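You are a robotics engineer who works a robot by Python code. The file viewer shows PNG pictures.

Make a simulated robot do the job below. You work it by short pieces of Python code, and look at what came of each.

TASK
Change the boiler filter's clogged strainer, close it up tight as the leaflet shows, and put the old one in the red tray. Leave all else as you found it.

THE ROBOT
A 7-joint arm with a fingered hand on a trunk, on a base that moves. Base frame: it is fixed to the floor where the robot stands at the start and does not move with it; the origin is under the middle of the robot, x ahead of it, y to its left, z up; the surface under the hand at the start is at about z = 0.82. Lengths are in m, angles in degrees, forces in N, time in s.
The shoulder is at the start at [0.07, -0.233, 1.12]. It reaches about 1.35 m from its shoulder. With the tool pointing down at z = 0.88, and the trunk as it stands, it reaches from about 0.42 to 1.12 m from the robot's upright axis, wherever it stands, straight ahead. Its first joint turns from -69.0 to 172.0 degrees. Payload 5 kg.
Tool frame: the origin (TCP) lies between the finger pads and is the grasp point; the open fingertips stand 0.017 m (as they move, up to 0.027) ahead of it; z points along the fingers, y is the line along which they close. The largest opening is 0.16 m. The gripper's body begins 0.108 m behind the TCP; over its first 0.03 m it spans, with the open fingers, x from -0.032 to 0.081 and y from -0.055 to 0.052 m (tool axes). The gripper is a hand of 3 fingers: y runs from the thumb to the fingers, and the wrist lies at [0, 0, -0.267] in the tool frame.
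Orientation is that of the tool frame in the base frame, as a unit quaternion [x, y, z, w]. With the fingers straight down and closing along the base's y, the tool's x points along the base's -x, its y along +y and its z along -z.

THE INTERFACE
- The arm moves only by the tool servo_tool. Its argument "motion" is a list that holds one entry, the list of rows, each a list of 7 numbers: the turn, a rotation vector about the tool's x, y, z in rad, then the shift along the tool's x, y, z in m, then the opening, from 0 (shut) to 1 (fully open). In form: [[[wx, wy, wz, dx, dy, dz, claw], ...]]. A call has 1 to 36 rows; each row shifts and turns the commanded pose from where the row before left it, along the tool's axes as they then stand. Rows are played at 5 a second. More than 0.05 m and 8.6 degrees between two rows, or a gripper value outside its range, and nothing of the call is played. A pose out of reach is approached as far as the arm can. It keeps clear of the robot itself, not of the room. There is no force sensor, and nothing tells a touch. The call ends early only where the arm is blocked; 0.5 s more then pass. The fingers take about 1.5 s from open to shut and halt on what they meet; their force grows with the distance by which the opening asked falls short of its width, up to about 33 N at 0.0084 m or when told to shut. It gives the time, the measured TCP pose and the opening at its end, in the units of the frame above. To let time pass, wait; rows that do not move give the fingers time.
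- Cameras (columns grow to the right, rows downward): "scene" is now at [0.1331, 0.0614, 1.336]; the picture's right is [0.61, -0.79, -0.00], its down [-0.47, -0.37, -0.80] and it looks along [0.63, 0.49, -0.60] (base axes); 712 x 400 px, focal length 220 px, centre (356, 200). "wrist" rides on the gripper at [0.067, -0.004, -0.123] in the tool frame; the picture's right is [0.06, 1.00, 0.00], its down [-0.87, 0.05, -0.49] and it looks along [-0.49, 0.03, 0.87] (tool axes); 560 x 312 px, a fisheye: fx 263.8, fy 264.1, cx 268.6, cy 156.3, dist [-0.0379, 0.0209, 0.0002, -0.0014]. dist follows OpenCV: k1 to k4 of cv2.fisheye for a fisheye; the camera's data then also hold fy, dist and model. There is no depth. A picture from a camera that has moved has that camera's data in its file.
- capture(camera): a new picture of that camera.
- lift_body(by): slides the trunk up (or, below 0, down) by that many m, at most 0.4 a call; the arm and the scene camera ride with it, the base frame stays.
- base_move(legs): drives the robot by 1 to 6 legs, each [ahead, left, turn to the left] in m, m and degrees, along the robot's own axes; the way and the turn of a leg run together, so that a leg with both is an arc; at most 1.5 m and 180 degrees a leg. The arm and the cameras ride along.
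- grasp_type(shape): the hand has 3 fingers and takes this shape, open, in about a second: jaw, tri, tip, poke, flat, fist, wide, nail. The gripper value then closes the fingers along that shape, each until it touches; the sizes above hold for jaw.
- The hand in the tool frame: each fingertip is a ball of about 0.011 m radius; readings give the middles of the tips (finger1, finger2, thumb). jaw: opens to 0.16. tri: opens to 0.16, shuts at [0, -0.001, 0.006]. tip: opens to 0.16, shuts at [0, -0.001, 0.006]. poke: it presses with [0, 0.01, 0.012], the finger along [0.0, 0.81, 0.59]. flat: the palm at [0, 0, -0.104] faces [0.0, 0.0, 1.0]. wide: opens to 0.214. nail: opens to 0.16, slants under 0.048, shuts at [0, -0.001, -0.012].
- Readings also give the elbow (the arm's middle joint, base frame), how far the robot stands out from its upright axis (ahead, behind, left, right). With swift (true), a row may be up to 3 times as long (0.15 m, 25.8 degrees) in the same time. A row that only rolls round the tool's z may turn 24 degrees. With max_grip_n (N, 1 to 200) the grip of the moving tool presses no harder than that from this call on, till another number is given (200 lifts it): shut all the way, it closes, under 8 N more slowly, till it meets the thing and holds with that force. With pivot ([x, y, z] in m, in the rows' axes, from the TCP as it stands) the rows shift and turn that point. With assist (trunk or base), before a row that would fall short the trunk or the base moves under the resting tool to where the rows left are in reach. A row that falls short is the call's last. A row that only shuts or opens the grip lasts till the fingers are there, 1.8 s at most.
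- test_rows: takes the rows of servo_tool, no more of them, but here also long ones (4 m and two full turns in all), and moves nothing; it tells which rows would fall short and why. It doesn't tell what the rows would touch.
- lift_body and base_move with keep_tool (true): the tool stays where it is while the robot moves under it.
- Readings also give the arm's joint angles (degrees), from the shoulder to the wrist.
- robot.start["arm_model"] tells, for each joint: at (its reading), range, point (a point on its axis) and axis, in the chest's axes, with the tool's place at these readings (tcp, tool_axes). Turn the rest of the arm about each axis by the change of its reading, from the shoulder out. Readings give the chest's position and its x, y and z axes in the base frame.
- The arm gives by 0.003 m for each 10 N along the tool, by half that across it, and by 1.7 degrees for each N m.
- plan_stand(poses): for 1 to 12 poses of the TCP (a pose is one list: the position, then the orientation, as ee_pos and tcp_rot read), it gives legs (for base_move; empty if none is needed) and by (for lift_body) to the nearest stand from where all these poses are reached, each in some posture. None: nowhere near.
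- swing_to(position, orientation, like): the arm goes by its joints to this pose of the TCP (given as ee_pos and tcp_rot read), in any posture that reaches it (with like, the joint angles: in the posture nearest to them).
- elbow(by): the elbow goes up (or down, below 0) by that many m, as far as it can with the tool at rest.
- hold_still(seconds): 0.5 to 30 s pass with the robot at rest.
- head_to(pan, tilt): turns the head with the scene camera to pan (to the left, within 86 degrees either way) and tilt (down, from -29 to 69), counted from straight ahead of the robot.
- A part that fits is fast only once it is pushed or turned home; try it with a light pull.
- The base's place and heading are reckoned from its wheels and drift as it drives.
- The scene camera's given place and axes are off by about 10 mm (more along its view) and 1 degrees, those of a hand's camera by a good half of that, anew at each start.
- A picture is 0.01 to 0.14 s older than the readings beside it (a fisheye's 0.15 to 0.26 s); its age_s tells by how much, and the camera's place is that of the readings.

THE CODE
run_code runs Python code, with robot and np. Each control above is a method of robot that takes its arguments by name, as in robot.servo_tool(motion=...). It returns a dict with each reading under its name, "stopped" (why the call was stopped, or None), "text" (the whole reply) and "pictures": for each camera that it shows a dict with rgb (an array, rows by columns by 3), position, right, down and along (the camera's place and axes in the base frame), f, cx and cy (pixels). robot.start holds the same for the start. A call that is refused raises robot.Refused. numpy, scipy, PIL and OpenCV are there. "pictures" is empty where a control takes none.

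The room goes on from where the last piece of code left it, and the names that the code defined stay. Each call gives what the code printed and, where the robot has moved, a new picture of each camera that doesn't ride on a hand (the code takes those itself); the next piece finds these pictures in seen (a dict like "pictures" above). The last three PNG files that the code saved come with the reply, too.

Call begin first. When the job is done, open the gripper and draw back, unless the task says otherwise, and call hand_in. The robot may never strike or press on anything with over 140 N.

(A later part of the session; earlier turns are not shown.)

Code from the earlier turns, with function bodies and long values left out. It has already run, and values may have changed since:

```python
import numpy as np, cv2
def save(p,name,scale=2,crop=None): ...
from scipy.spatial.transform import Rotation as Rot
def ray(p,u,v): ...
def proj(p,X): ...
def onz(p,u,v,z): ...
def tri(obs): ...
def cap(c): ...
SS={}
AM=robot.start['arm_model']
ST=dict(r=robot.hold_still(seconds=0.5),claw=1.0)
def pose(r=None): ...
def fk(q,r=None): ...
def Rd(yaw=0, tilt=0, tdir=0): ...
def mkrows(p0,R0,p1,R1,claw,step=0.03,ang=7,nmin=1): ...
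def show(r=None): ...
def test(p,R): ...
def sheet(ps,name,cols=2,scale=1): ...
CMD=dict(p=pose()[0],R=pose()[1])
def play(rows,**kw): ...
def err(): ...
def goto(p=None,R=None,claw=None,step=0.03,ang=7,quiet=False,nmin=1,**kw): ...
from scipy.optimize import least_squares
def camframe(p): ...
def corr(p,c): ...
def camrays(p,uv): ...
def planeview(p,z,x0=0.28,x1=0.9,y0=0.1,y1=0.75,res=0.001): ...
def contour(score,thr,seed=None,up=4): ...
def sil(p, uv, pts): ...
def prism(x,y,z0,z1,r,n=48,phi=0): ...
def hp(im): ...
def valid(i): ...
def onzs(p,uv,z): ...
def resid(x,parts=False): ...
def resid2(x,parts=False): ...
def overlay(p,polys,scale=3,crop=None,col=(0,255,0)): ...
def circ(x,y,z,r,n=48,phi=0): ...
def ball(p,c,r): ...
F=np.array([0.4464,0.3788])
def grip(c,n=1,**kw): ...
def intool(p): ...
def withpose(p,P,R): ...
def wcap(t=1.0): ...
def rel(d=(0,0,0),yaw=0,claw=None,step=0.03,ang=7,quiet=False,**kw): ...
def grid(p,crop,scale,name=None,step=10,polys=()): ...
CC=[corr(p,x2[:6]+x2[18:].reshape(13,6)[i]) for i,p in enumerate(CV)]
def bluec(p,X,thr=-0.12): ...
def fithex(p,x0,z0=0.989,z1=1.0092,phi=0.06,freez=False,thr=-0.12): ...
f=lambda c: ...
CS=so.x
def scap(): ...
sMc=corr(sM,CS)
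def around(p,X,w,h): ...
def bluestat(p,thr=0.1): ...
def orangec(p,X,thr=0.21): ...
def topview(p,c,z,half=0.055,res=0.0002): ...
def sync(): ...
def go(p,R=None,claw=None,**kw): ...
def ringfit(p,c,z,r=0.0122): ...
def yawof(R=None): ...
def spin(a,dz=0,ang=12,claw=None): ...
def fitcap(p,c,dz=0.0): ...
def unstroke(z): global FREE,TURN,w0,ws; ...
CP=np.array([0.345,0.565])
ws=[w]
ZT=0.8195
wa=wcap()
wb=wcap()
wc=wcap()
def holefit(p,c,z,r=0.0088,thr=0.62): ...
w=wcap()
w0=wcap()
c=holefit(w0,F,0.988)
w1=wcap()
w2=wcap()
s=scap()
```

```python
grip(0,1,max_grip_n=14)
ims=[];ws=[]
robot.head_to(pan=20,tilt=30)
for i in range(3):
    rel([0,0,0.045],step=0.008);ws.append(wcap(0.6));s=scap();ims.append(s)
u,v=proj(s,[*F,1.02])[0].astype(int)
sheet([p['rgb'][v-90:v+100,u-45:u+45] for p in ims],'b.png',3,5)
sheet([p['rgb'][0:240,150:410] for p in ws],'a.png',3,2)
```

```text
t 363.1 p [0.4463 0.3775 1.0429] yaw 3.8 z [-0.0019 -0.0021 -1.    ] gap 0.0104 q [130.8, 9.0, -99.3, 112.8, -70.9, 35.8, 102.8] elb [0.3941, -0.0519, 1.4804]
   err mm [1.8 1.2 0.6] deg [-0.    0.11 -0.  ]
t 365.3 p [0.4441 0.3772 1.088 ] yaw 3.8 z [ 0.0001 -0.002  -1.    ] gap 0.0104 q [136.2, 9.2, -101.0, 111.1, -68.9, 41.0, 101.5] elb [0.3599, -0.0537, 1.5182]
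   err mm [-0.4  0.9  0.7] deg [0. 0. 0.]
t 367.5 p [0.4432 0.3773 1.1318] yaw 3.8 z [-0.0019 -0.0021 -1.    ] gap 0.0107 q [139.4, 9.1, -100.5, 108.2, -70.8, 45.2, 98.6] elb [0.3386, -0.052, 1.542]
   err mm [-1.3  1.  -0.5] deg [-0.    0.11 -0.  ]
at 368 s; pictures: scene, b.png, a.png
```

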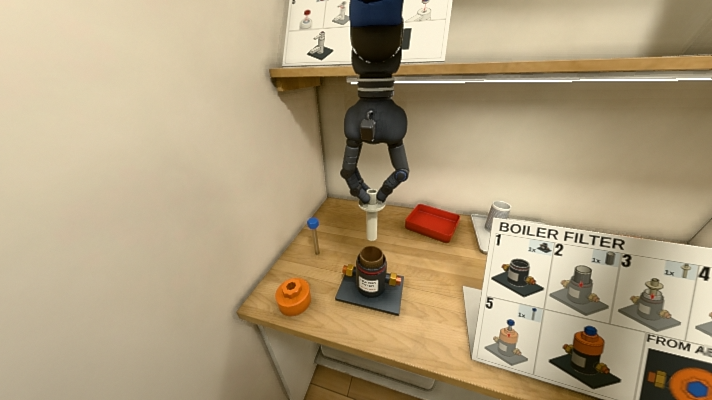

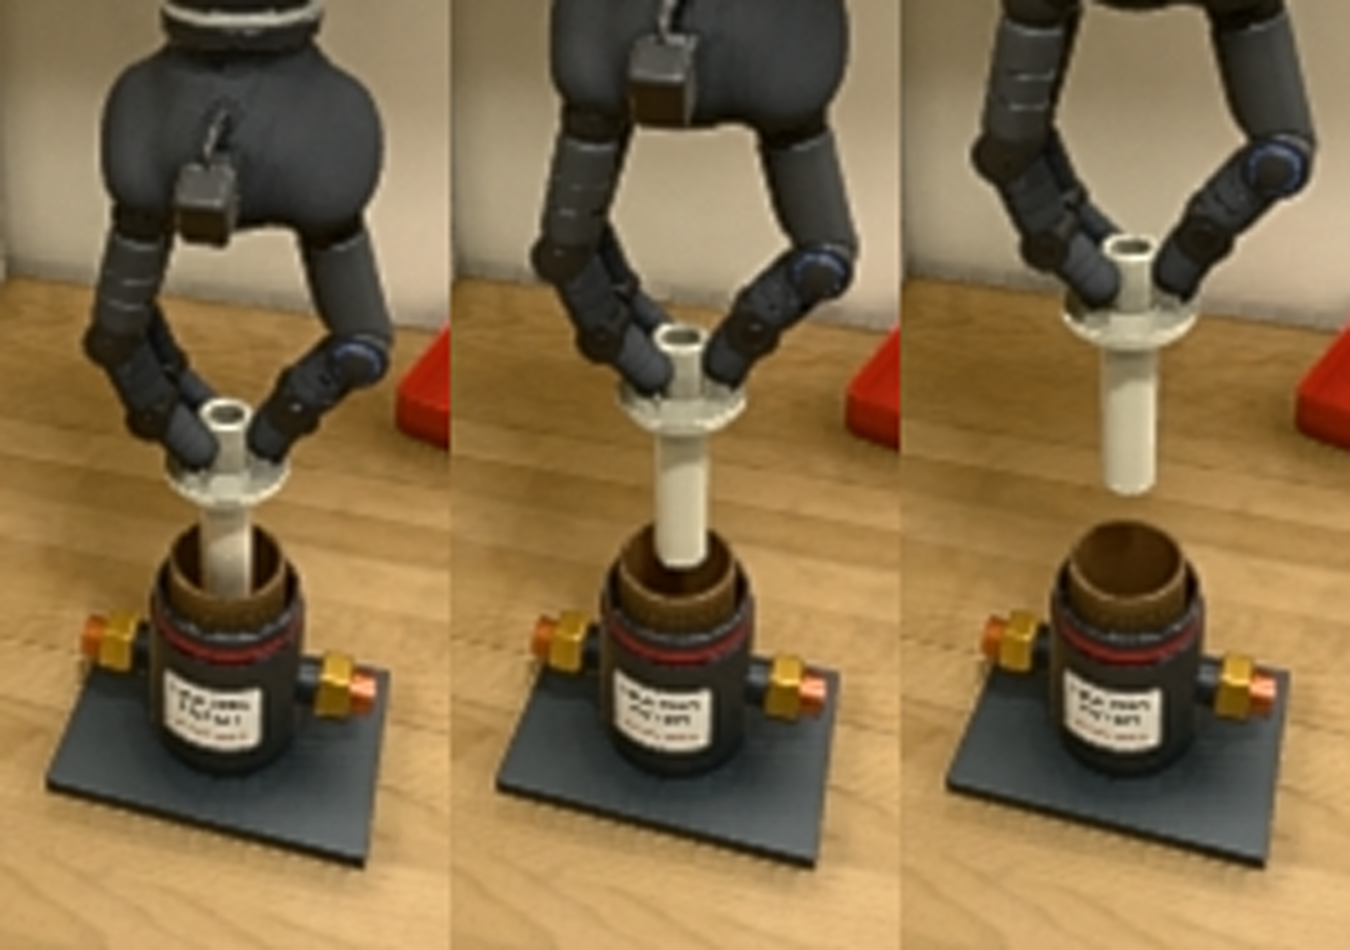

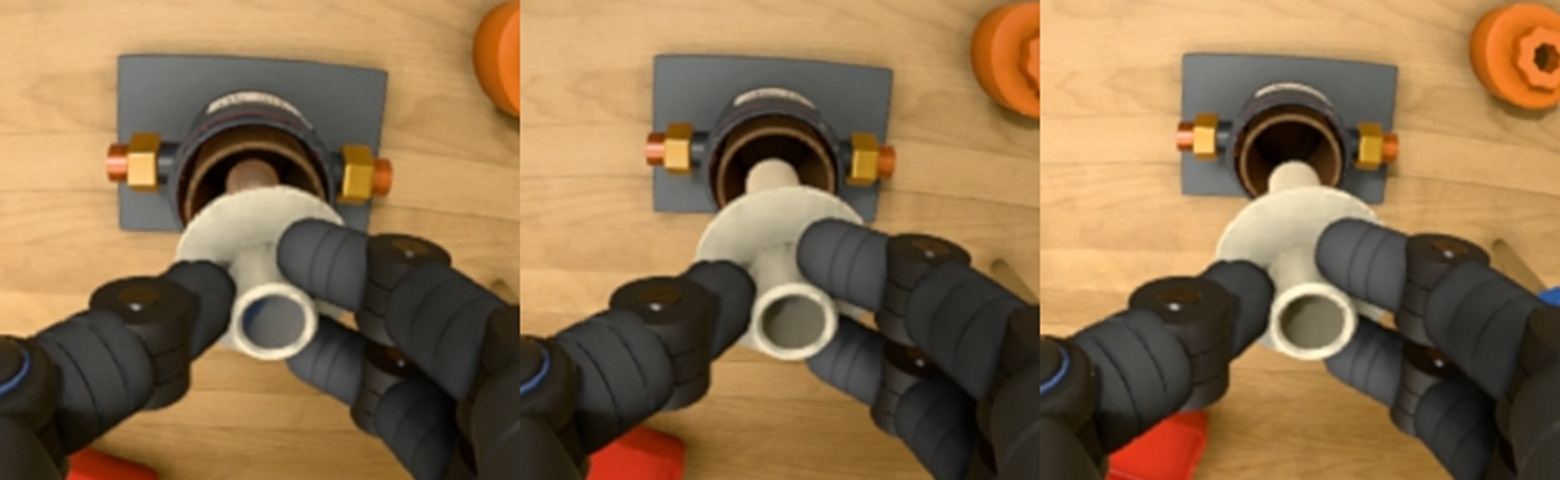

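```python
w=ws[-1];P=w['ee'][0]
tip=tri([(s,u-45+(1130-900)/5-.4,v-90+483/5-.4),(w,150+(1295-1040)/2-.3,183/2)]);print(tip,P,tip[0]-P,holefit(w,P[:2],P[2]+0.003))
WSLH=w
SP=np.array([0.435,0.59])
go([*SP,1.13],Rd(3.7),step=0.02)
go([*SP,ZT+(P[2]-tip[0][2])+0.012],Rd(3.7),step=0.018)
robot.head_to(pan=35,tilt=40)
w=wcap();s=scap();P=w['ee'][0];print(P)
grid(s,around(s,[*SP,0.88],35,50),10,'a.png',polys=[circ(*P[:2],ZT,0.0117)])
grid(w,(220,50,340,200),7,'b.png',polys=[circ(*P[:2],ZT,0.0117)])
```

```text
(array([0.4433, 0.3789, 1.0034]), [array([-0.2, -0. ]), array([-0.5,  0.1])]) [0.4445 0.3766 1.1309] [-0.0012  0.0023 -0.1275] [0.4444 0.38   0.0085]
t 371.3 p [0.4361 0.591  1.131 ] yaw 3.7 z [ 0.0018  0.0061 -1.    ] gap 0.0107 q [139.6, -12.1, -99.9, 86.6, -69.5, 49.0, 100.1] elb [0.323, 0.1531, 1.527]
   err mm [1.1 1.  1. ] deg [ 0.35 -0.1  -0.03]
t 374.5 p [0.4361 0.5878 0.9595] yaw 3.7 z [-0.0001  0.002  -1.    ] gap 0.0107 q [127.5, -13.1, -103.1, 95.1, -63.8, 34.0, 108.4] elb [0.3998, 0.1618, 1.4403]
   err mm [ 1.1 -2.2  0.5] deg [ 0.11  0.   -0.03]
[0.4359 0.5881 0.9594]
at 377 s; pictures: scene, a.png, b.png
```

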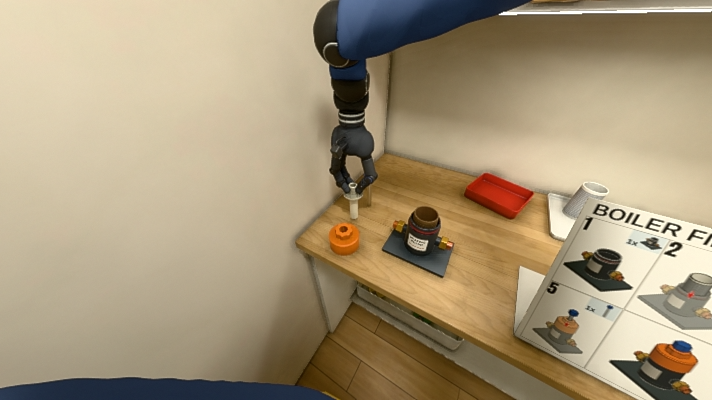

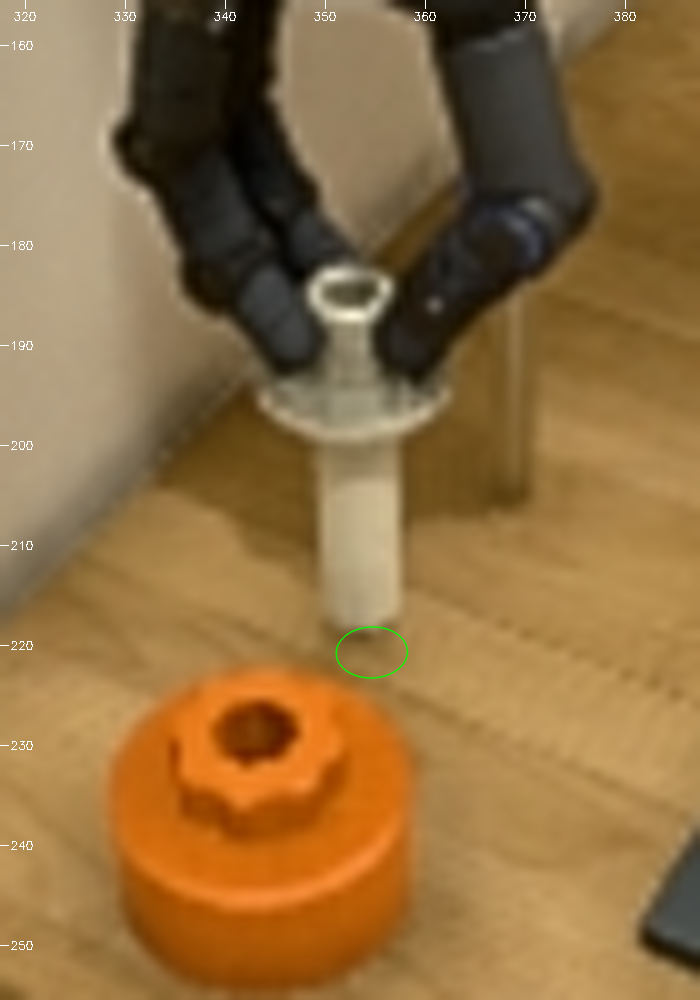

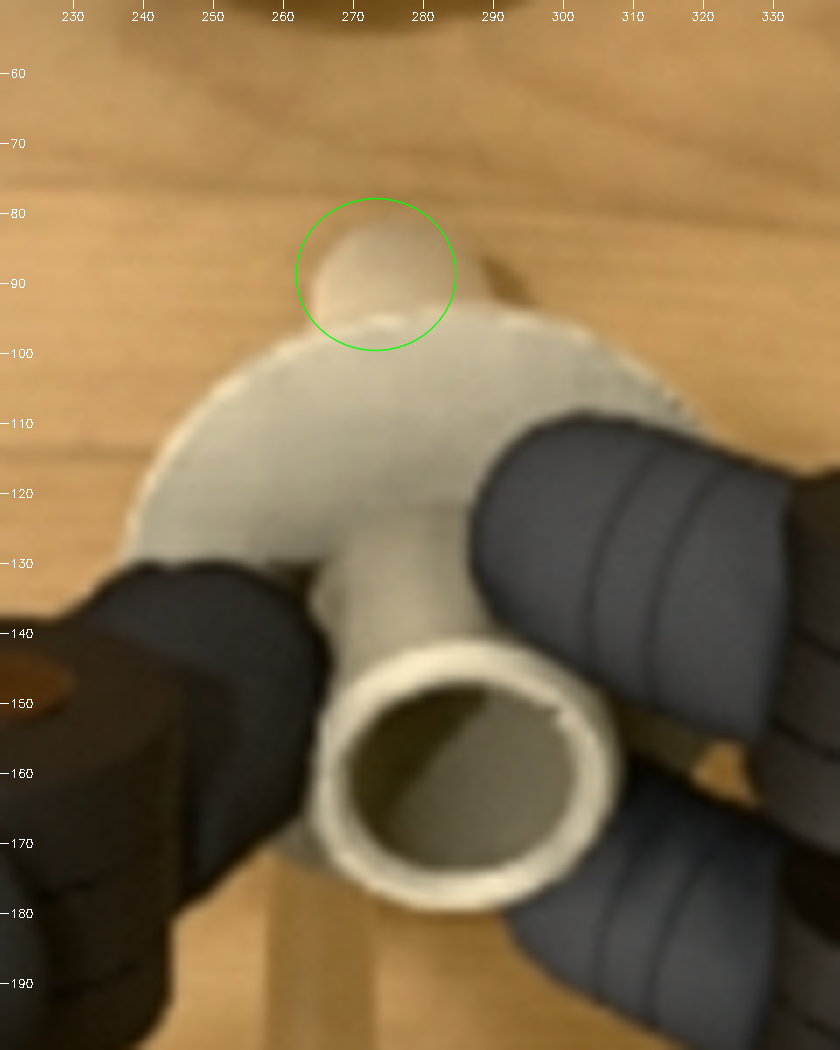

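```python
grip(0,1,max_grip_n=6);sync();ws=[]
def holepx(w):
    P,R=w['ee'];c=holefit(w,P[:2]+[0,0.003],P[2]+0.003);return (R.inv().apply([*(c[:2]-P[:2]),0.003])*1000).round(2),round(c[2]*1000,2)
for dz in(-0.008,-0.002,-0.002,-0.002):
    rel([0,0,dz],step=0.0015,quiet=True);w=wcap(0.6);ws.append(w);print(round(CMD['p'][2],4),w['ee'][0],w['raw']['position'][2],holepx(w),ST['r']['finger_gap'])
sheet([p['rgb'][70:200,235:325] for p in ws],'a.png',4,4)
```

```text
0.9514 [0.4354 0.5892 0.9519] 1.0745 (array([ 0.25,  2.94, -2.99]), np.float64(8.6)) 0.0108
0.9494 [0.4353 0.5899 0.9477] 1.0728 (array([ 0.26,  2.94, -2.99]), np.float64(8.6)) 0.0108
0.9474 [0.4364 0.5887 0.9453] 1.0701 (array([ 0.22,  3.02, -2.99]), np.float64(8.6)) 0.0108
0.9454 [0.435 0.588 0.946] 1.0689 (array([ 0.14,  2.97, -2.99]), np.float64(8.6)) 0.0114
at 383 s; pictures: scene, a.png
```

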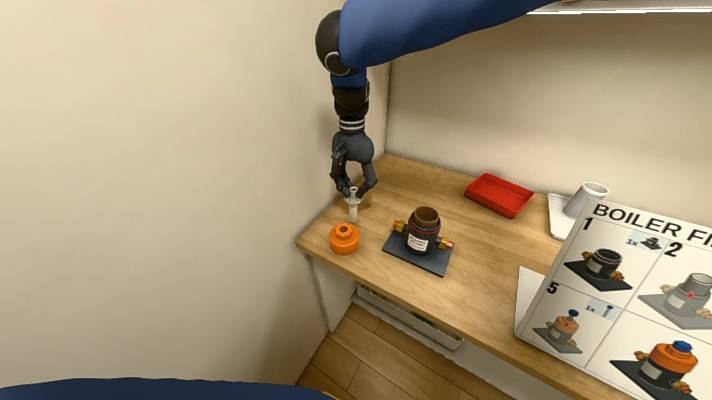

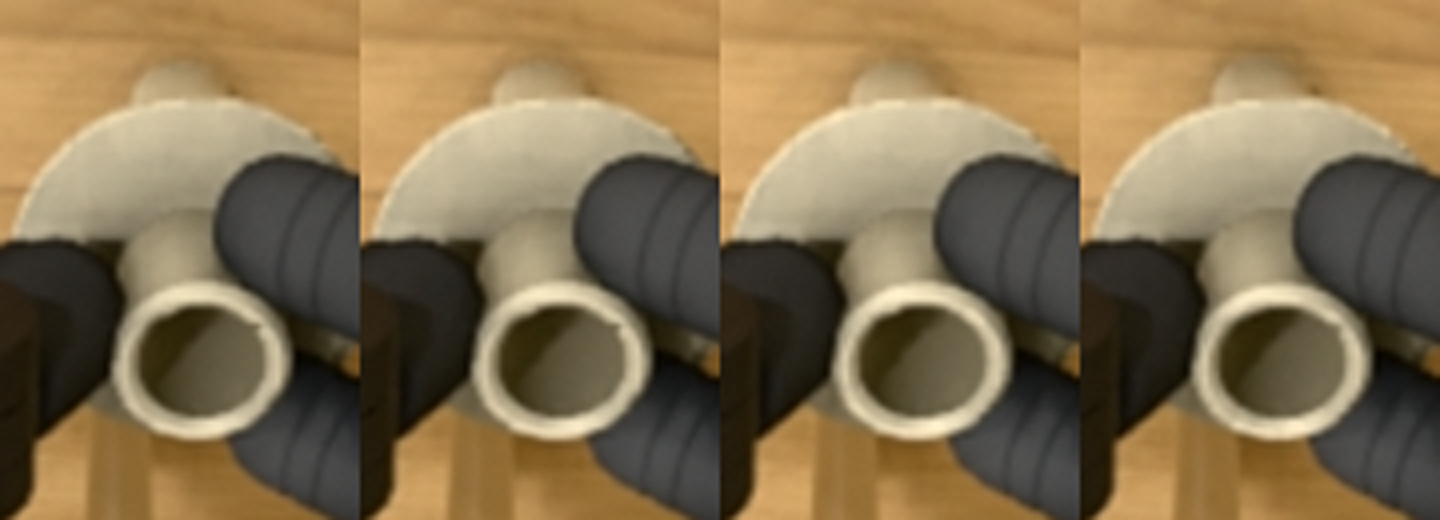

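```python
rel([0,0,-0.0008],quiet=True)
play([[0,0,0,0,0,0,c] for c in(0.04,0.08,0.11,0.14,0.17)]);ws=[]
for i in range(3): w=wcap(1.0);ws.append(w);print(holepx(w),ST['r']['finger_gap'],ST['r']['fingertips'])
sheet([p['rgb'][70:200,225:335] for p in ws],'a.png',3,4.5)
```

```text
(array([ 2.67,  4.08, -2.99]), np.float64(8.57)) 0.0271 [[0.015, 0.0242, 0.0058], [-0.0152, 0.0236, 0.0057], [0.0001, -0.0249, 0.0047]]
(array([ 2.66,  4.06, -2.99]), np.float64(8.57)) 0.0271 [[0.015, 0.0242, 0.0058], [-0.0152, 0.0236, 0.0057], [0.0001, -0.0249, 0.0047]]
(array([ 2.67,  4.08, -2.99]), np.float64(8.57)) 0.0271 [[0.015, 0.0242, 0.0058], [-0.0152, 0.0236, 0.0057], [0.0001, -0.0249, 0.0047]]
at 389 s; pictures: scene, a.png
```

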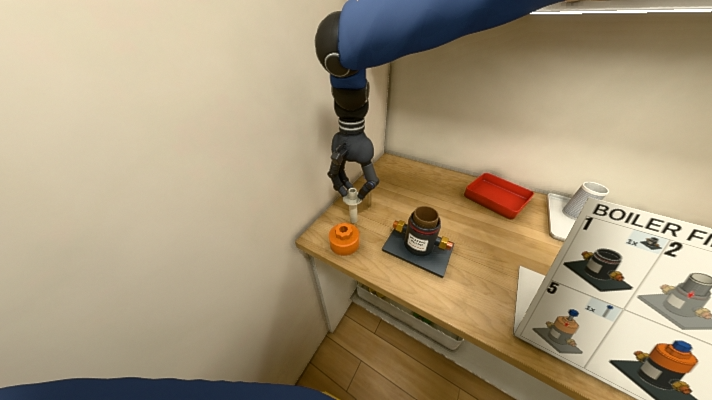

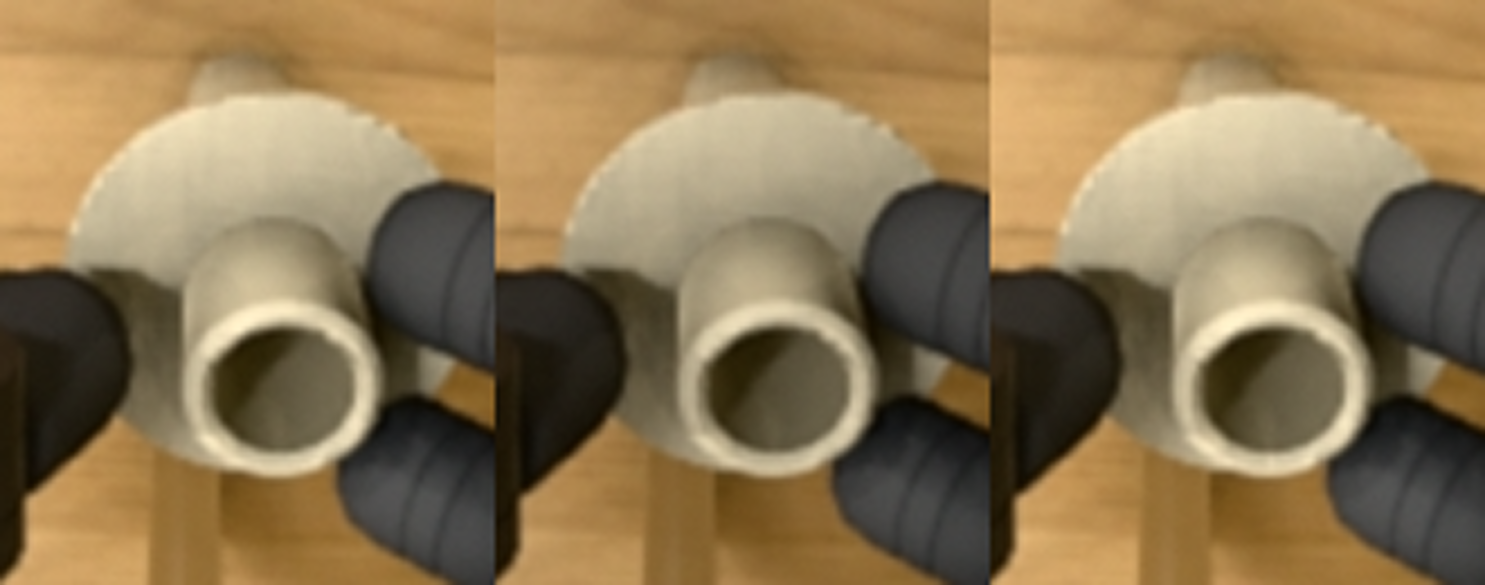

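```python
play([[0,0,0,0,0,0,c] for c in(0.195,0.195)]);w=wcap(1.2);h=holepx(w);print(h)
if np.hypot(h[0][0]-2.67,h[0][1]-4.08)<0.6:
    play([[0,0,0,0,0,0,c] for c in(0.24,0.3,0.35,0.35)]);w=wcap(1.0);print(holepx(w))
    WSLP=w;SP=holefit(w,w['ee'][0][:2]+[-0.002,0.004],w['ee'][0][2]+0.003)[:2];SPZ=w['ee'][0][2]+0.003;print(SP,SPZ)
    rel([0,0,0.11],step=0.012)
    go([*F,1.04],Rd(3.7),0.6,step=0.025);w=wcap();WSTR=w
    grid(w,(200,30,350,180),6,'a.png',polys=[circ(*F,0.957,0.0295),circ(*F,0.938,0.037)])
    robot.head_to(pan=0,tilt=30);s=scap();SS['mid']=s;save(s,'b.png',2)
```

```text
(array([ 2.64,  4.07, -2.99]), np.float64(8.6))
(array([ 2.6 ,  4.07, -2.99]), np.float64(8.66))
[0.4316 0.5914] 0.9475
t 395.5 p [0.4346 0.5854 1.0543] yaw 3.6 z [-0.0001  0.002  -1.    ] gap 0.0554 q [133.8, -11.7, -100.4, 91.8, -67.1, 41.8, 104.7] elb [0.3606, 0.152, 1.4915]
   err mm [-1.3 -2.7 -0.3] deg [-0.    0.   -0.12]
t 398.2 p [0.4456 0.3805 1.0418] yaw 3.7 z [-0.0019 -0.0041 -1.    ] gap 0.0949 q [133.6, 8.2, -102.4, 113.0, -66.7, 37.1, 104.0] elb [0.3784, -0.0397, 1.4996]
   err mm [-0.8  1.7  1.8] deg [-0.23  0.11 -0.03]
at 401 s; pictures: scene, a.png, b.png
```

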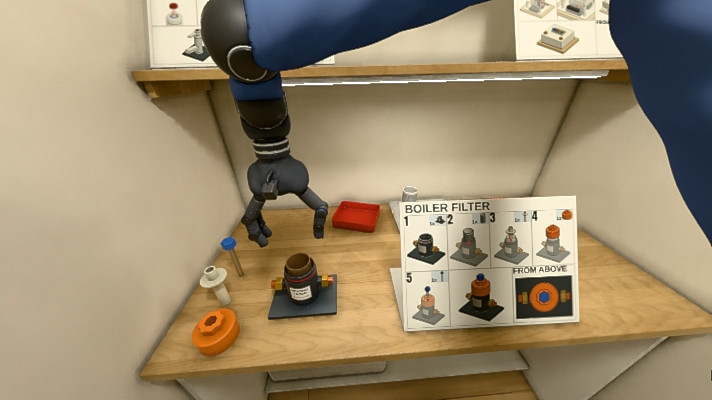

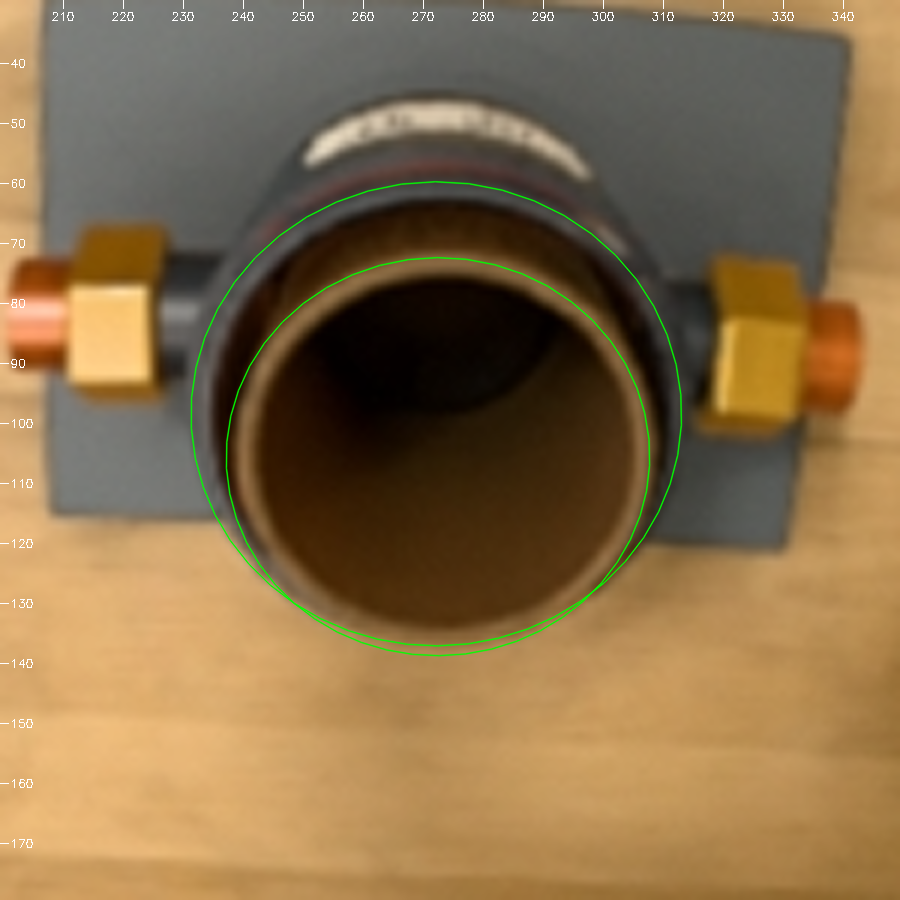

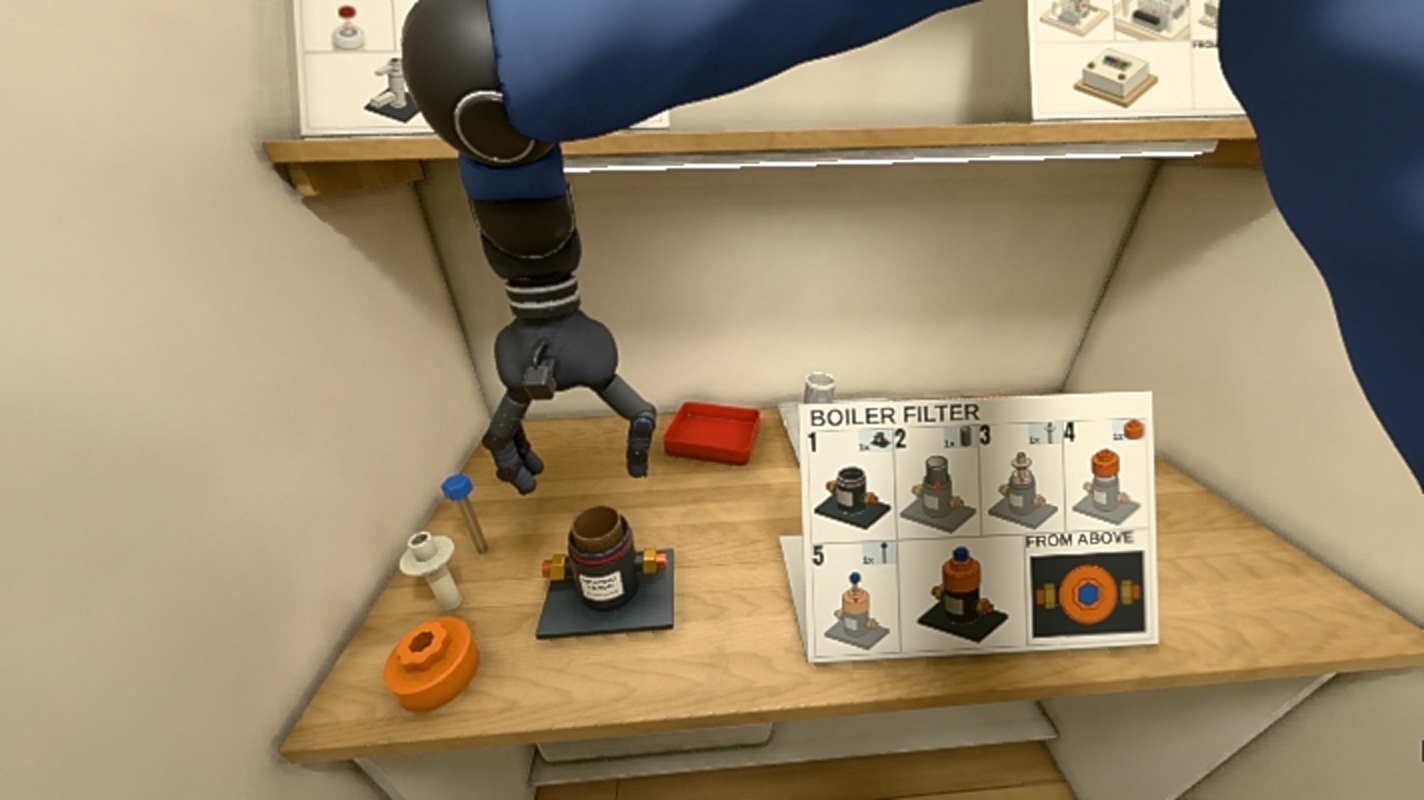

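```python
robot.head_to(pan=-8,tilt=25);sB=scap();sA=corr(SS[38],CS)
grid(sA,(395,245,625,345),6,'a.png')
grid(sB,(290,150,460,230),8,'b.png')
a=grid(sB,(180,70,680,130),3,None,20);b=grid(sA,(200,105,700,165),3,None,20);save(np.vstack([a,b]),'c.png',1)
```

```text
at 402 s; pictures: scene, a.png, b.png, c.png
```

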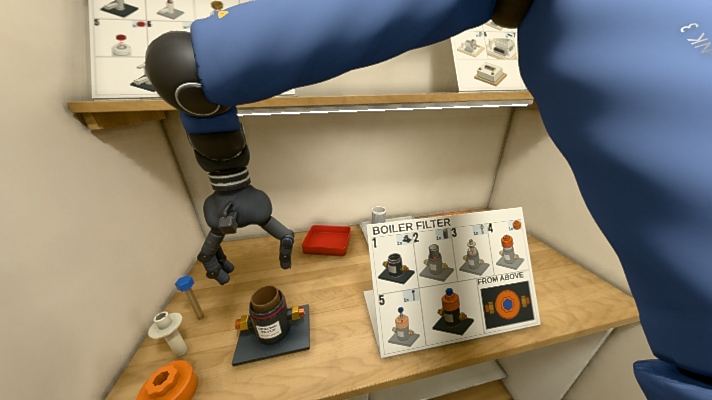

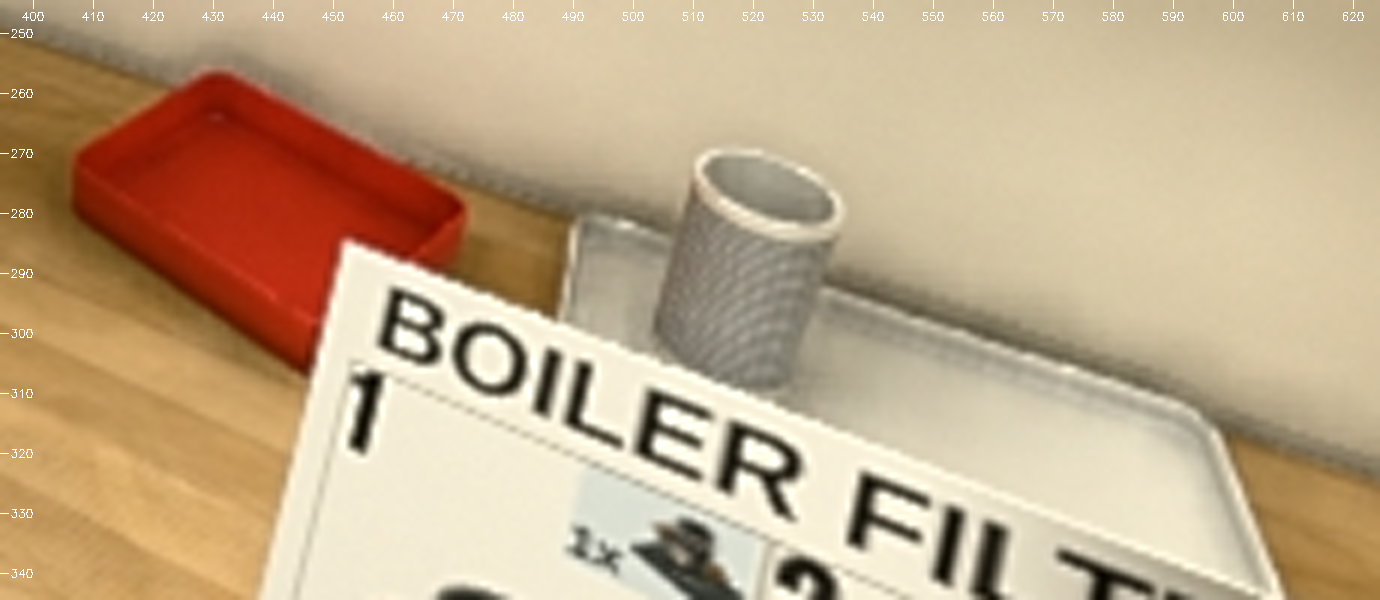

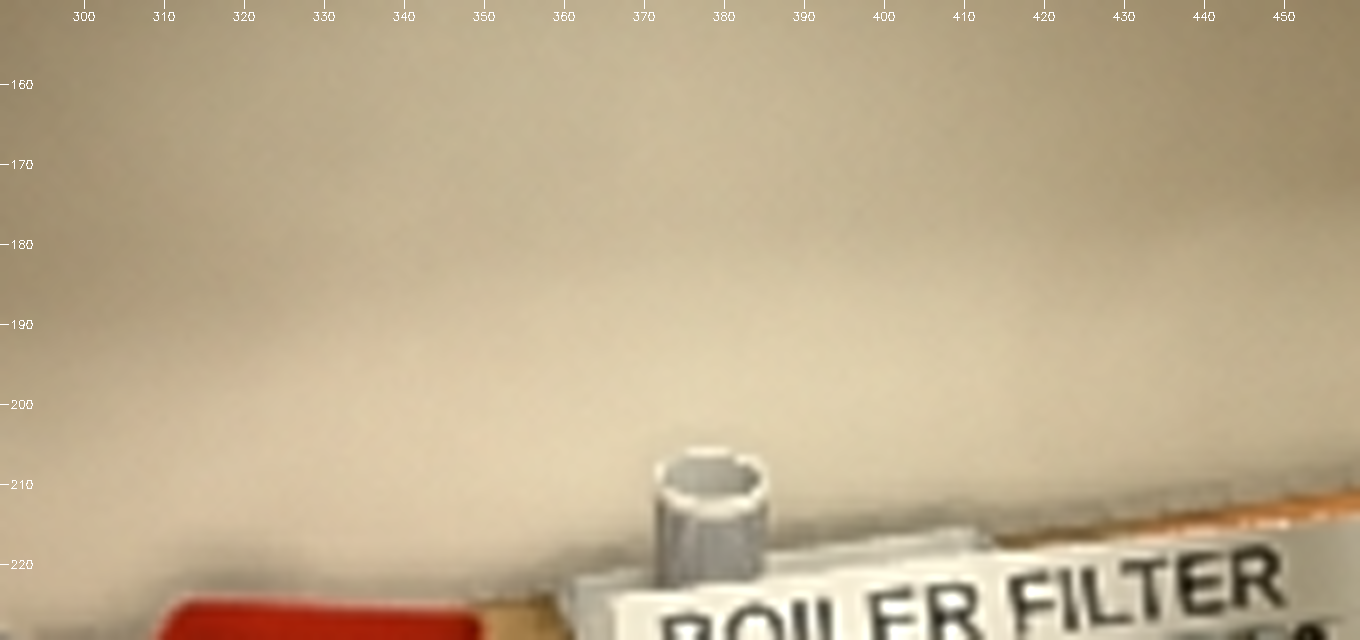

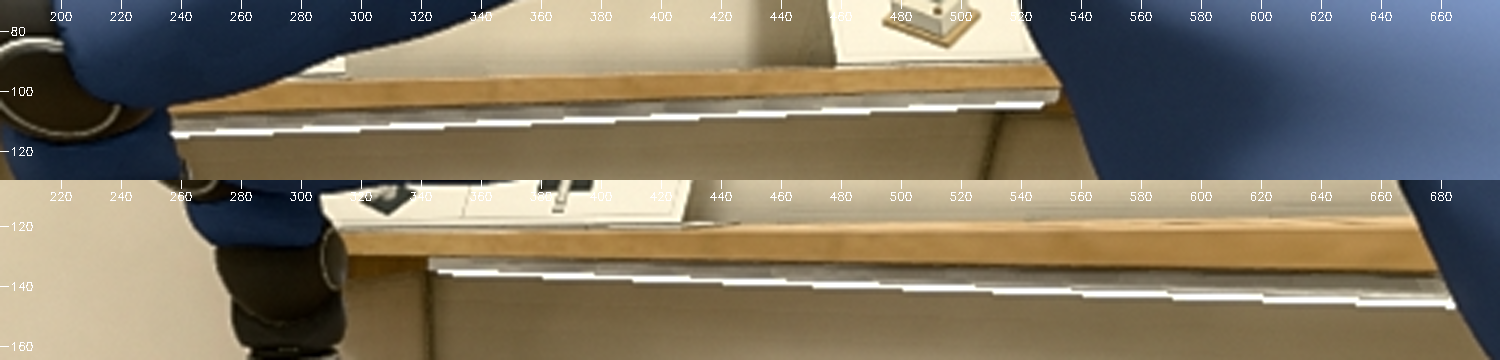

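```python
NS=tri([(sA,522.5,277),(sB,378.3,209.5)]);print('new strainer top',NS)
print('bottom near edge',onz(sA,517,309.5,0.823))
print('light left end',tri([(sA,343,135),(sMc,347,81.5)]))
print('leaflet TL',tri([(sA,451.5,284),(sB,366,223.5)]),'TR',tri([(corr(SS['mid'],np.zeros(6)),576,196),(sB,522,208)]))
pm=SS['mid']
for n,uv in dict(FL=(332,219),FR=(376,223),BR=(380,205),BL=(341,202)).items(): print(n,onz(pm,*uv,0.85))
sheet([planeview(CC[i],0.85,0.6,0.95,-0.1,0.4,0.001)[0][::-1,::-1] for i in(3,4)],'a.png',2,1.5)
for uv in[(300,112),(400,109),(500,105)]:
    o,d=ray(sB,*uv);print([(o+d*(x-o[0])/d[0]) for x in(0.66,0.72)])
```

```text
new strainer top (array([0.8793, 0.0069, 0.9078]), [array([-0.6, -2.2]), array([0.7, 1.3])])
bottom near edge [0.8198 0.0004 0.823 ]
light left end (array([0.6375, 0.5021, 1.3311]), [array([-0.1, -0.6]), array([0.1, 0.7])])
leaflet TL (array([0.508 , 0.1335, 1.0747]), [array([-0.3, -2. ]), array([0.7, 1.3])]) TR (array([ 0.4125, -0.1863,  1.1379]), [array([0., 0.]), array([-0., -0.])])
FL [0.7694 0.3344 0.85  ]
FR [0.7351 0.1623 0.85  ]
BR [0.8663 0.133  0.85  ]
BL [0.9007 0.3047 0.85  ]
[array([0.66  , 0.2741, 1.3303]), array([0.72  , 0.2792, 1.3272])]
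[array([0.66  , 0.0128, 1.3294]), array([ 0.72  , -0.0077,  1.3262])]
[array([ 0.66  , -0.2806,  1.3311]), array([ 0.72  , -0.3299,  1.328 ])]
at 402 s; pictures: a.png
```

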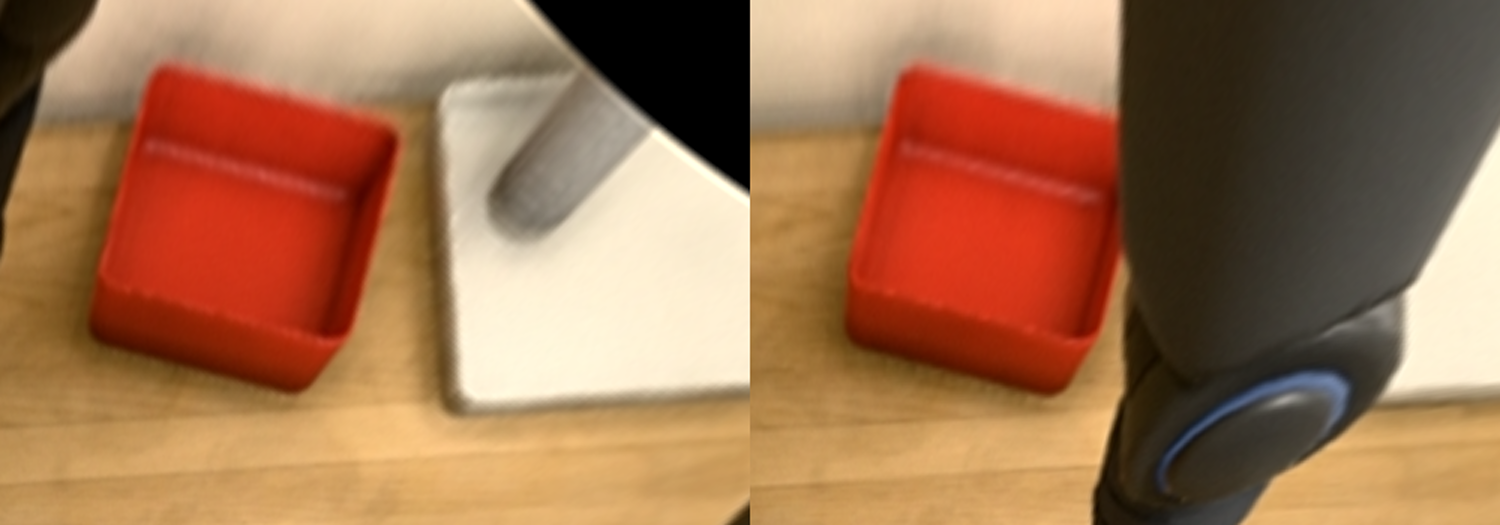

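```python
RNG=np.array(AM['range'])
def fkz(q,dz=0):
    pts,R=fk(q);pts=pts.copy();pts[:,2]+=dz;return pts,R
ca,sa=np.cos(np.radians(3.7)),np.sin(np.radians(3.7))
def room(P):
    P=np.atleast_2d(P);return np.c_[ca*(P[:,0]-0.617)+sa*(P[:,1]-0.719),-sa*(P[:,0]-0.617)+ca*(P[:,1]-0.719),P[:,2]]
LT=room([[0.505,0.137,1.08]])[0];LB=room([[0.345,0.125,0.82]])[0]
def clear(pts):
    out={}
    segs=[(pts[1],pts[3],0.062),(pts[3],pts[4],0.058),(pts[4],pts[5],0.05),(pts[5],pts[5]+(pts[7]-pts[5])*0.6,0.05)]
    Q=np.vstack([room(np.linspace(a,b,12)) for a,b,r in segs]);r=np.repeat([s[2] for s in segs],12)
    out['shelf']=(np.hypot(np.maximum(0-Q[:,0],0),np.maximum(1.325-Q[:,2],0))-r).min()
    out['back']=(0.275-Q[:,0]-r).min();out['left']=(-Q[:,1]-r).min()
    a=LB[[0,2]];b=LT[[0,2]];t=np.clip(((Q[:,[0,2]]-a)@(b-a))/((b-a)@(b-a)),0,1);d=np.linalg.norm(Q[:,[0,2]]-a-np.outer(t,b-a),axis=1)
    dy=np.maximum(0,np.maximum(Q[:,1]-LT[1],LT[1]-0.43-Q[:,1]));out['leaf']=(np.hypot(d,dy)-r).min()
    return {k:round(float(v),3) for k,v in out.items()}
def ik(P,R,q0,dz=0,ez=None):
    Rm=R.as_matrix()
    def f(q):
        pts,Rq=fkz(q,dz);e=np.r_[(pts[7]-P)*10,Rot.from_matrix(Rq@Rm.T).as_rotvec()*3]
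        return np.r_[e,(q-q0)*1e-4] if ez is None else np.r_[e,(pts[3][2]-ez)*0.3]
    s=least_squares(f,np.clip(q0,RNG[:,0]+1,RNG[:,1]-1),bounds=(RNG[:,0],RNG[:,1]),max_nfev=60);return s.x,np.abs(s.fun[:6]).max()
q0=np.array(ST['r']['joint angles']);print(clear(fk(q0)[0]))
for name,P in[('filter',[*F,0.96]),('red',[0.80,0.235,0.95]),('new',[0.85,0.01,0.93])]:
  for dz in(0,0.2,0.35):
    q=q0.copy()
    for ez in(1.45,1.35,1.25,1.15,1.05):
        q,e=ik(np.array(P),Rd(3.7),q,dz,ez);pts=fkz(q,dz)[0]
        if e<0.02: print(name,dz,q.round(0),'elb',pts[3].round(2),'p5',pts[4].round(2),clear(pts))
```

```text
{'shelf': 0.148, 'back': 0.422, 'left': 0.277, 'leaf': 0.211}
filter 0 [ 127.    7. -105.  116.  -65.   29.  106.] elb [ 0.42 -0.04  1.45] p5 [0.4  0.36 1.31] {'shelf': 0.166, 'back': 0.417, 'left': 0.278, 'leaf': 0.197}
filter 0 [114.   9. -91. 114. -82.  23. 103.] elb [ 0.48 -0.05  1.35] p5 [0.41 0.37 1.31] {'shelf': 0.125, 'back': 0.4, 'left': 0.278, 'leaf': 0.197}
filter 0 [113.   9. -90. 114. -84.  23. 103.] elb [ 0.48 -0.05  1.34] p5 [0.41 0.37 1.31] {'shelf': 0.121, 'back': 0.396, 'left': 0.279, 'leaf': 0.191}
filter 0 [113.   9. -90. 114. -84.  23. 103.] elb [ 0.48 -0.05  1.34] p5 [0.41 0.37 1.31] {'shelf': 0.121, 'back': 0.396, 'left': 0.279, 'leaf': 0.191}
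filter 0 [113.   9. -90. 114. -84.  23. 103.] elb [ 0.48 -0.05  1.34] p5 [0.41 0.37 1.31] {'shelf': 0.121, 'back': 0.396, 'left': 0.279, 'leaf': 0.19}
filter 0.2 [ 105.    6. -105.  116.  -71.    7.  105.] elb [ 0.52 -0.02  1.45] p5 [0.44 0.37 1.32] {'shelf': 0.087, 'back': 0.362, 'left': 0.274, 'leaf': 0.197}
filter 0.2 [ 95.   7. -95. 114. -84.   3. 103.] elb [ 0.53 -0.04  1.36] p5 [0.44 0.38 1.32] {'shelf': 0.075, 'back': 0.35, 'left': 0.271, 'leaf': 0.197}
filter 0.2 [ 95.   7. -95. 114. -84.   3. 103.] elb [ 0.53 -0.04  1.36] p5 [0.44 0.38 1.32] {'shelf': 0.075, 'back': 0.35, 'left': 0.272, 'leaf': 0.197}
filter 0.2 [ 95.   7. -95. 114. -84.   3. 103.] elb [ 0.53 -0.04  1.36] p5 [0.44 0.38 1.32] {'shelf': 0.075, 'back': 0.35, 'left': 0.272, 'leaf': 0.197}
filter 0.2 [ 95.   7. -95. 114. -84.   3. 103.] elb [ 0.53 -0.04  1.36] p5 [0.44 0.38 1.32] {'shelf': 0.075, 'back': 0.35, 'left': 0.272, 'leaf': 0.197}
filter 0.35 [  89.    5. -109.  110.  -73.   -7.  100.] elb [ 0.53 -0.02  1.45] p5 [0.46 0.38 1.32] {'shelf': 0.072, 'back': 0.347, 'left': 0.269, 'leaf': 0.197}
filter 0.35 [ 80.   7. -98. 108. -84. -12.  98.] elb [ 0.52 -0.04  1.37] p5 [0.47 0.38 1.32] {'shelf': 0.082, 'back': 0.357, 'left': 0.268, 'leaf': 0.197}
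filter 0.35 [ 80.   7. -98. 108. -84. -12.  98.] elb [ 0.52 -0.04  1.37] p5 [0.47 0.38 1.32] {'shelf': 0.082, 'back': 0.357, 'left': 0.268, 'leaf': 0.197}
filter 0.35 [ 80.   7. -98. 108. -84. -12.  98.] elb [ 0.52 -0.04  1.37] p5 [0.47 0.38 1.32] {'shelf': 0.082, 'back': 0.357, 'left': 0.268, 'leaf': 0.197}
filter 0.35 [ 80.   7. -98. 108. -84. -12.  98.] elb [ 0.52 -0.04  1.37] p5 [0.47 0.38 1.32] {'shelf': 0.082, 'back': 0.357, 'left': 0.268, 'leaf': 0.197}
red 0 [ 129.    1. -144.   78.  -45.   49.   74.] elb [0.42 0.01 1.45] p5 [0.73 0.25 1.28] {'shelf': -0.054, 'back': 0.074, 'left': 0.417, 'leaf': 0.228}
red 0 [ 116.    9. -116.   71.  -78.   31.   55.] elb [ 0.48 -0.06  1.35] p5 [0.76 0.26 1.3 ] {'shelf': -0.049, 'back': 0.074, 'left': 0.409, 'leaf': 0.201}
red 0 [ 113.   10. -110.   69.  -84.   26.   53.] elb [ 0.49 -0.07  1.32] p5 [0.77 0.26 1.3 ] {'shelf': -0.042, 'back': 0.074, 'left': 0.412, 'leaf': 0.176}
red 0 [ 113.   10. -110.   69.  -84.   26.   53.] elb [ 0.49 -0.07  1.32] p5 [0.77 0.26 1.3 ] {'shelf': -0.042, 'back': 0.074, 'left': 0.412, 'leaf': 0.176}
red 0 [ 113.   10. -110.   69.  -84.   26.   53.] elb [ 0.49 -0.07  1.32] p5 [0.77 0.26 1.3 ] {'shelf': -0.042, 'back': 0.074, 'left': 0.412, 'leaf': 0.176}
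red 0.2 [ 106.    9. -122.   74.  -66.   23.   62.] elb [ 0.51 -0.06  1.45] p5 [0.77 0.25 1.3 ] {'shelf': -0.058, 'back': 0.074, 'left': 0.419, 'leaf': 0.261}
red 0.2 [ 94.  12. -99.  69. -84.   6.  53.] elb [ 0.52 -0.09  1.35] p5 [0.79 0.24 1.31] {'shelf': -0.058, 'back': 0.074, 'left': 0.431, 'leaf': 0.208}
red 0.2 [ 94.  13. -99.  69. -84.   6.  53.] elb [ 0.52 -0.09  1.35] p5 [0.79 0.24 1.31] {'shelf': -0.058, 'back': 0.074, 'left': 0.431, 'leaf': 0.208}
red 0.2 [ 94.  13. -99.  69. -84.   6.  53.] elb [ 0.52 -0.09  1.35] p5 [0.79 0.24 1.31] {'shelf': -0.058, 'back': 0.074, 'left': 0.431, 'leaf': 0.208}
red 0.2 [ 94.  13. -99.  69. -84.   6.  53.] elb [ 0.52 -0.09  1.35] p5 [0.79 0.24 1.31] {'shelf': -0.058, 'back': 0.074, 'left': 0.431, 'leaf': 0.208}
red 0.35 [  90.   10. -112.   66.  -70.    8.   54.] elb [ 0.53 -0.06  1.45] p5 [0.79 0.24 1.31] {'shelf': -0.058, 'back': 0.074, 'left': 0.429, 'leaf': 0.261}
red 0.35 [ 79.  11. -89.  62. -84.  -9.  46.] elb [ 0.52 -0.08  1.36] p5 [0.81 0.23 1.31] {'shelf': -0.058, 'back': 0.054, 'left': 0.445, 'leaf': 0.218}
red 0.35 [ 79.  11. -89.  62. -84.  -9.  46.] elb [ 0.52 -0.08  1.36] p5 [0.81 0.22 1.31] {'shelf': -0.058, 'back': 0.055, 'left': 0.445, 'leaf': 0.217}
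red 0.35 [ 79.  11. -88.  62. -84. -10.  46.] elb [ 0.52 -0.08  1.36] p5 [0.81 0.22 1.31] {'shelf': -0.058, 'back': 0.055, 'left': 0.445, 'leaf': 0.217}
red 0.35 [ 79.  11. -88.  62. -84. -10.  46.] elb [ 0.52 -0.08  1.36] p5 [0.81 0.22 1.31] {'shelf': -0.058, 'back': 0.055, 'left': 0.445, 'leaf': 0.217}
new 0 [ 126.   14. -147.   73.  -54.   45.   53.] elb [ 0.43 -0.12  1.41] p5 [0.79 0.05 1.26] {'shelf': -0.05, 'back': 0.038, 'left': 0.617, 'leaf': 0.218}
new 0 [ 118.   20. -128.   69.  -74.   34.   41.] elb [ 0.45 -0.17  1.35] p5 [0.81 0.05 1.27] {'shelf': -0.035, 'back': 0.038, 'left': 0.617, 'leaf': 0.193}
new 0 [ 112.   23. -115.   66.  -84.   25.   36.] elb [ 0.47 -0.19  1.31] p5 [0.82 0.04 1.28] {'shelf': -0.025, 'back': 0.038, 'left': 0.617, 'leaf': 0.164}
new 0 [ 112.   23. -115.   66.  -84.   25.   36.] elb [ 0.47 -0.19  1.31] p5 [0.82 0.04 1.28] {'shelf': -0.025, 'back': 0.038, 'left': 0.617, 'leaf': 0.163}
new 0 [ 112.   23. -115.   66.  -84.   25.   36.] elb [ 0.47 -0.19  1.31] p5 [0.82 0.04 1.28] {'shelf': -0.025, 'back': 0.038, 'left': 0.617, 'leaf': 0.163}
new 0.2 [ 107.   21. -132.   71.  -61.   26.   47.] elb [ 0.49 -0.17  1.45] p5 [0.82 0.04 1.28] {'shelf': -0.058, 'back': 0.038, 'left': 0.617, 'leaf': 0.258}
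new 0.2 [  94.   26. -104.   65.  -81.    8.   36.] elb [ 0.49 -0.21  1.35] p5 [0.84 0.02 1.29] {'shelf': -0.05, 'back': 0.038, 'left': 0.617, 'leaf': 0.203}
new 0.2 [ 92.  26. -98.  64. -84.   5.  35.] elb [ 0.49 -0.21  1.33] p5 [0.85 0.02 1.29] {'shelf': -0.042, 'back': 0.035, 'left': 0.617, 'leaf': 0.188}
new 0.2 [ 92.  26. -98.  64. -84.   5.  35.] elb [ 0.49 -0.22  1.33] p5 [0.84 0.02 1.29] {'shelf': -0.042, 'back': 0.035, 'left': 0.617, 'leaf': 0.188}
new 0.2 [ 92.  26. -98.  64. -84.   5.  35.] elb [ 0.49 -0.22  1.33] p5 [0.84 0.02 1.29] {'shelf': -0.042, 'back': 0.035, 'left': 0.617, 'leaf': 0.187}
new 0.35 [  90.   22. -117.   62.  -66.   12.   39.] elb [ 0.5  -0.18  1.45] p5 [0.84 0.02 1.29] {'shelf': -0.058, 'back': 0.038, 'left': 0.617, 'leaf': 0.268}
new 0.35 [ 77.  24. -85.  56. -83. -10.  27.] elb [ 0.48 -0.2   1.35] p5 [ 0.86 -0.    1.29] {'shelf': -0.05, 'back': 0.023, 'left': 0.617, 'leaf': 0.202}
new 0.35 [ 75.  24. -82.  56. -84. -12.  26.] elb [ 0.48 -0.2   1.34] p5 [ 0.86 -0.01  1.29] {'shelf': -0.045, 'back': 0.021, 'left': 0.617, 'leaf': 0.194}
new 0.35 [ 75.  24. -82.  56. -84. -12.  26.] elb [ 0.48 -0.2   1.34] p5 [ 0.86 -0.01  1.29] {'shelf': -0.045, 'back': 0.021, 'left': 0.617, 'leaf': 0.194}
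new 0.35 [ 75.  24. -82.  56. -84. -12.  26.] elb [ 0.48 -0.2   1.34] p5 [ 0.86 -0.01  1.29] {'shelf': -0.045, 'back': 0.022, 'left': 0.617, 'leaf': 0.193}
at 402 s; pictures: none, as the robot has not moved
```

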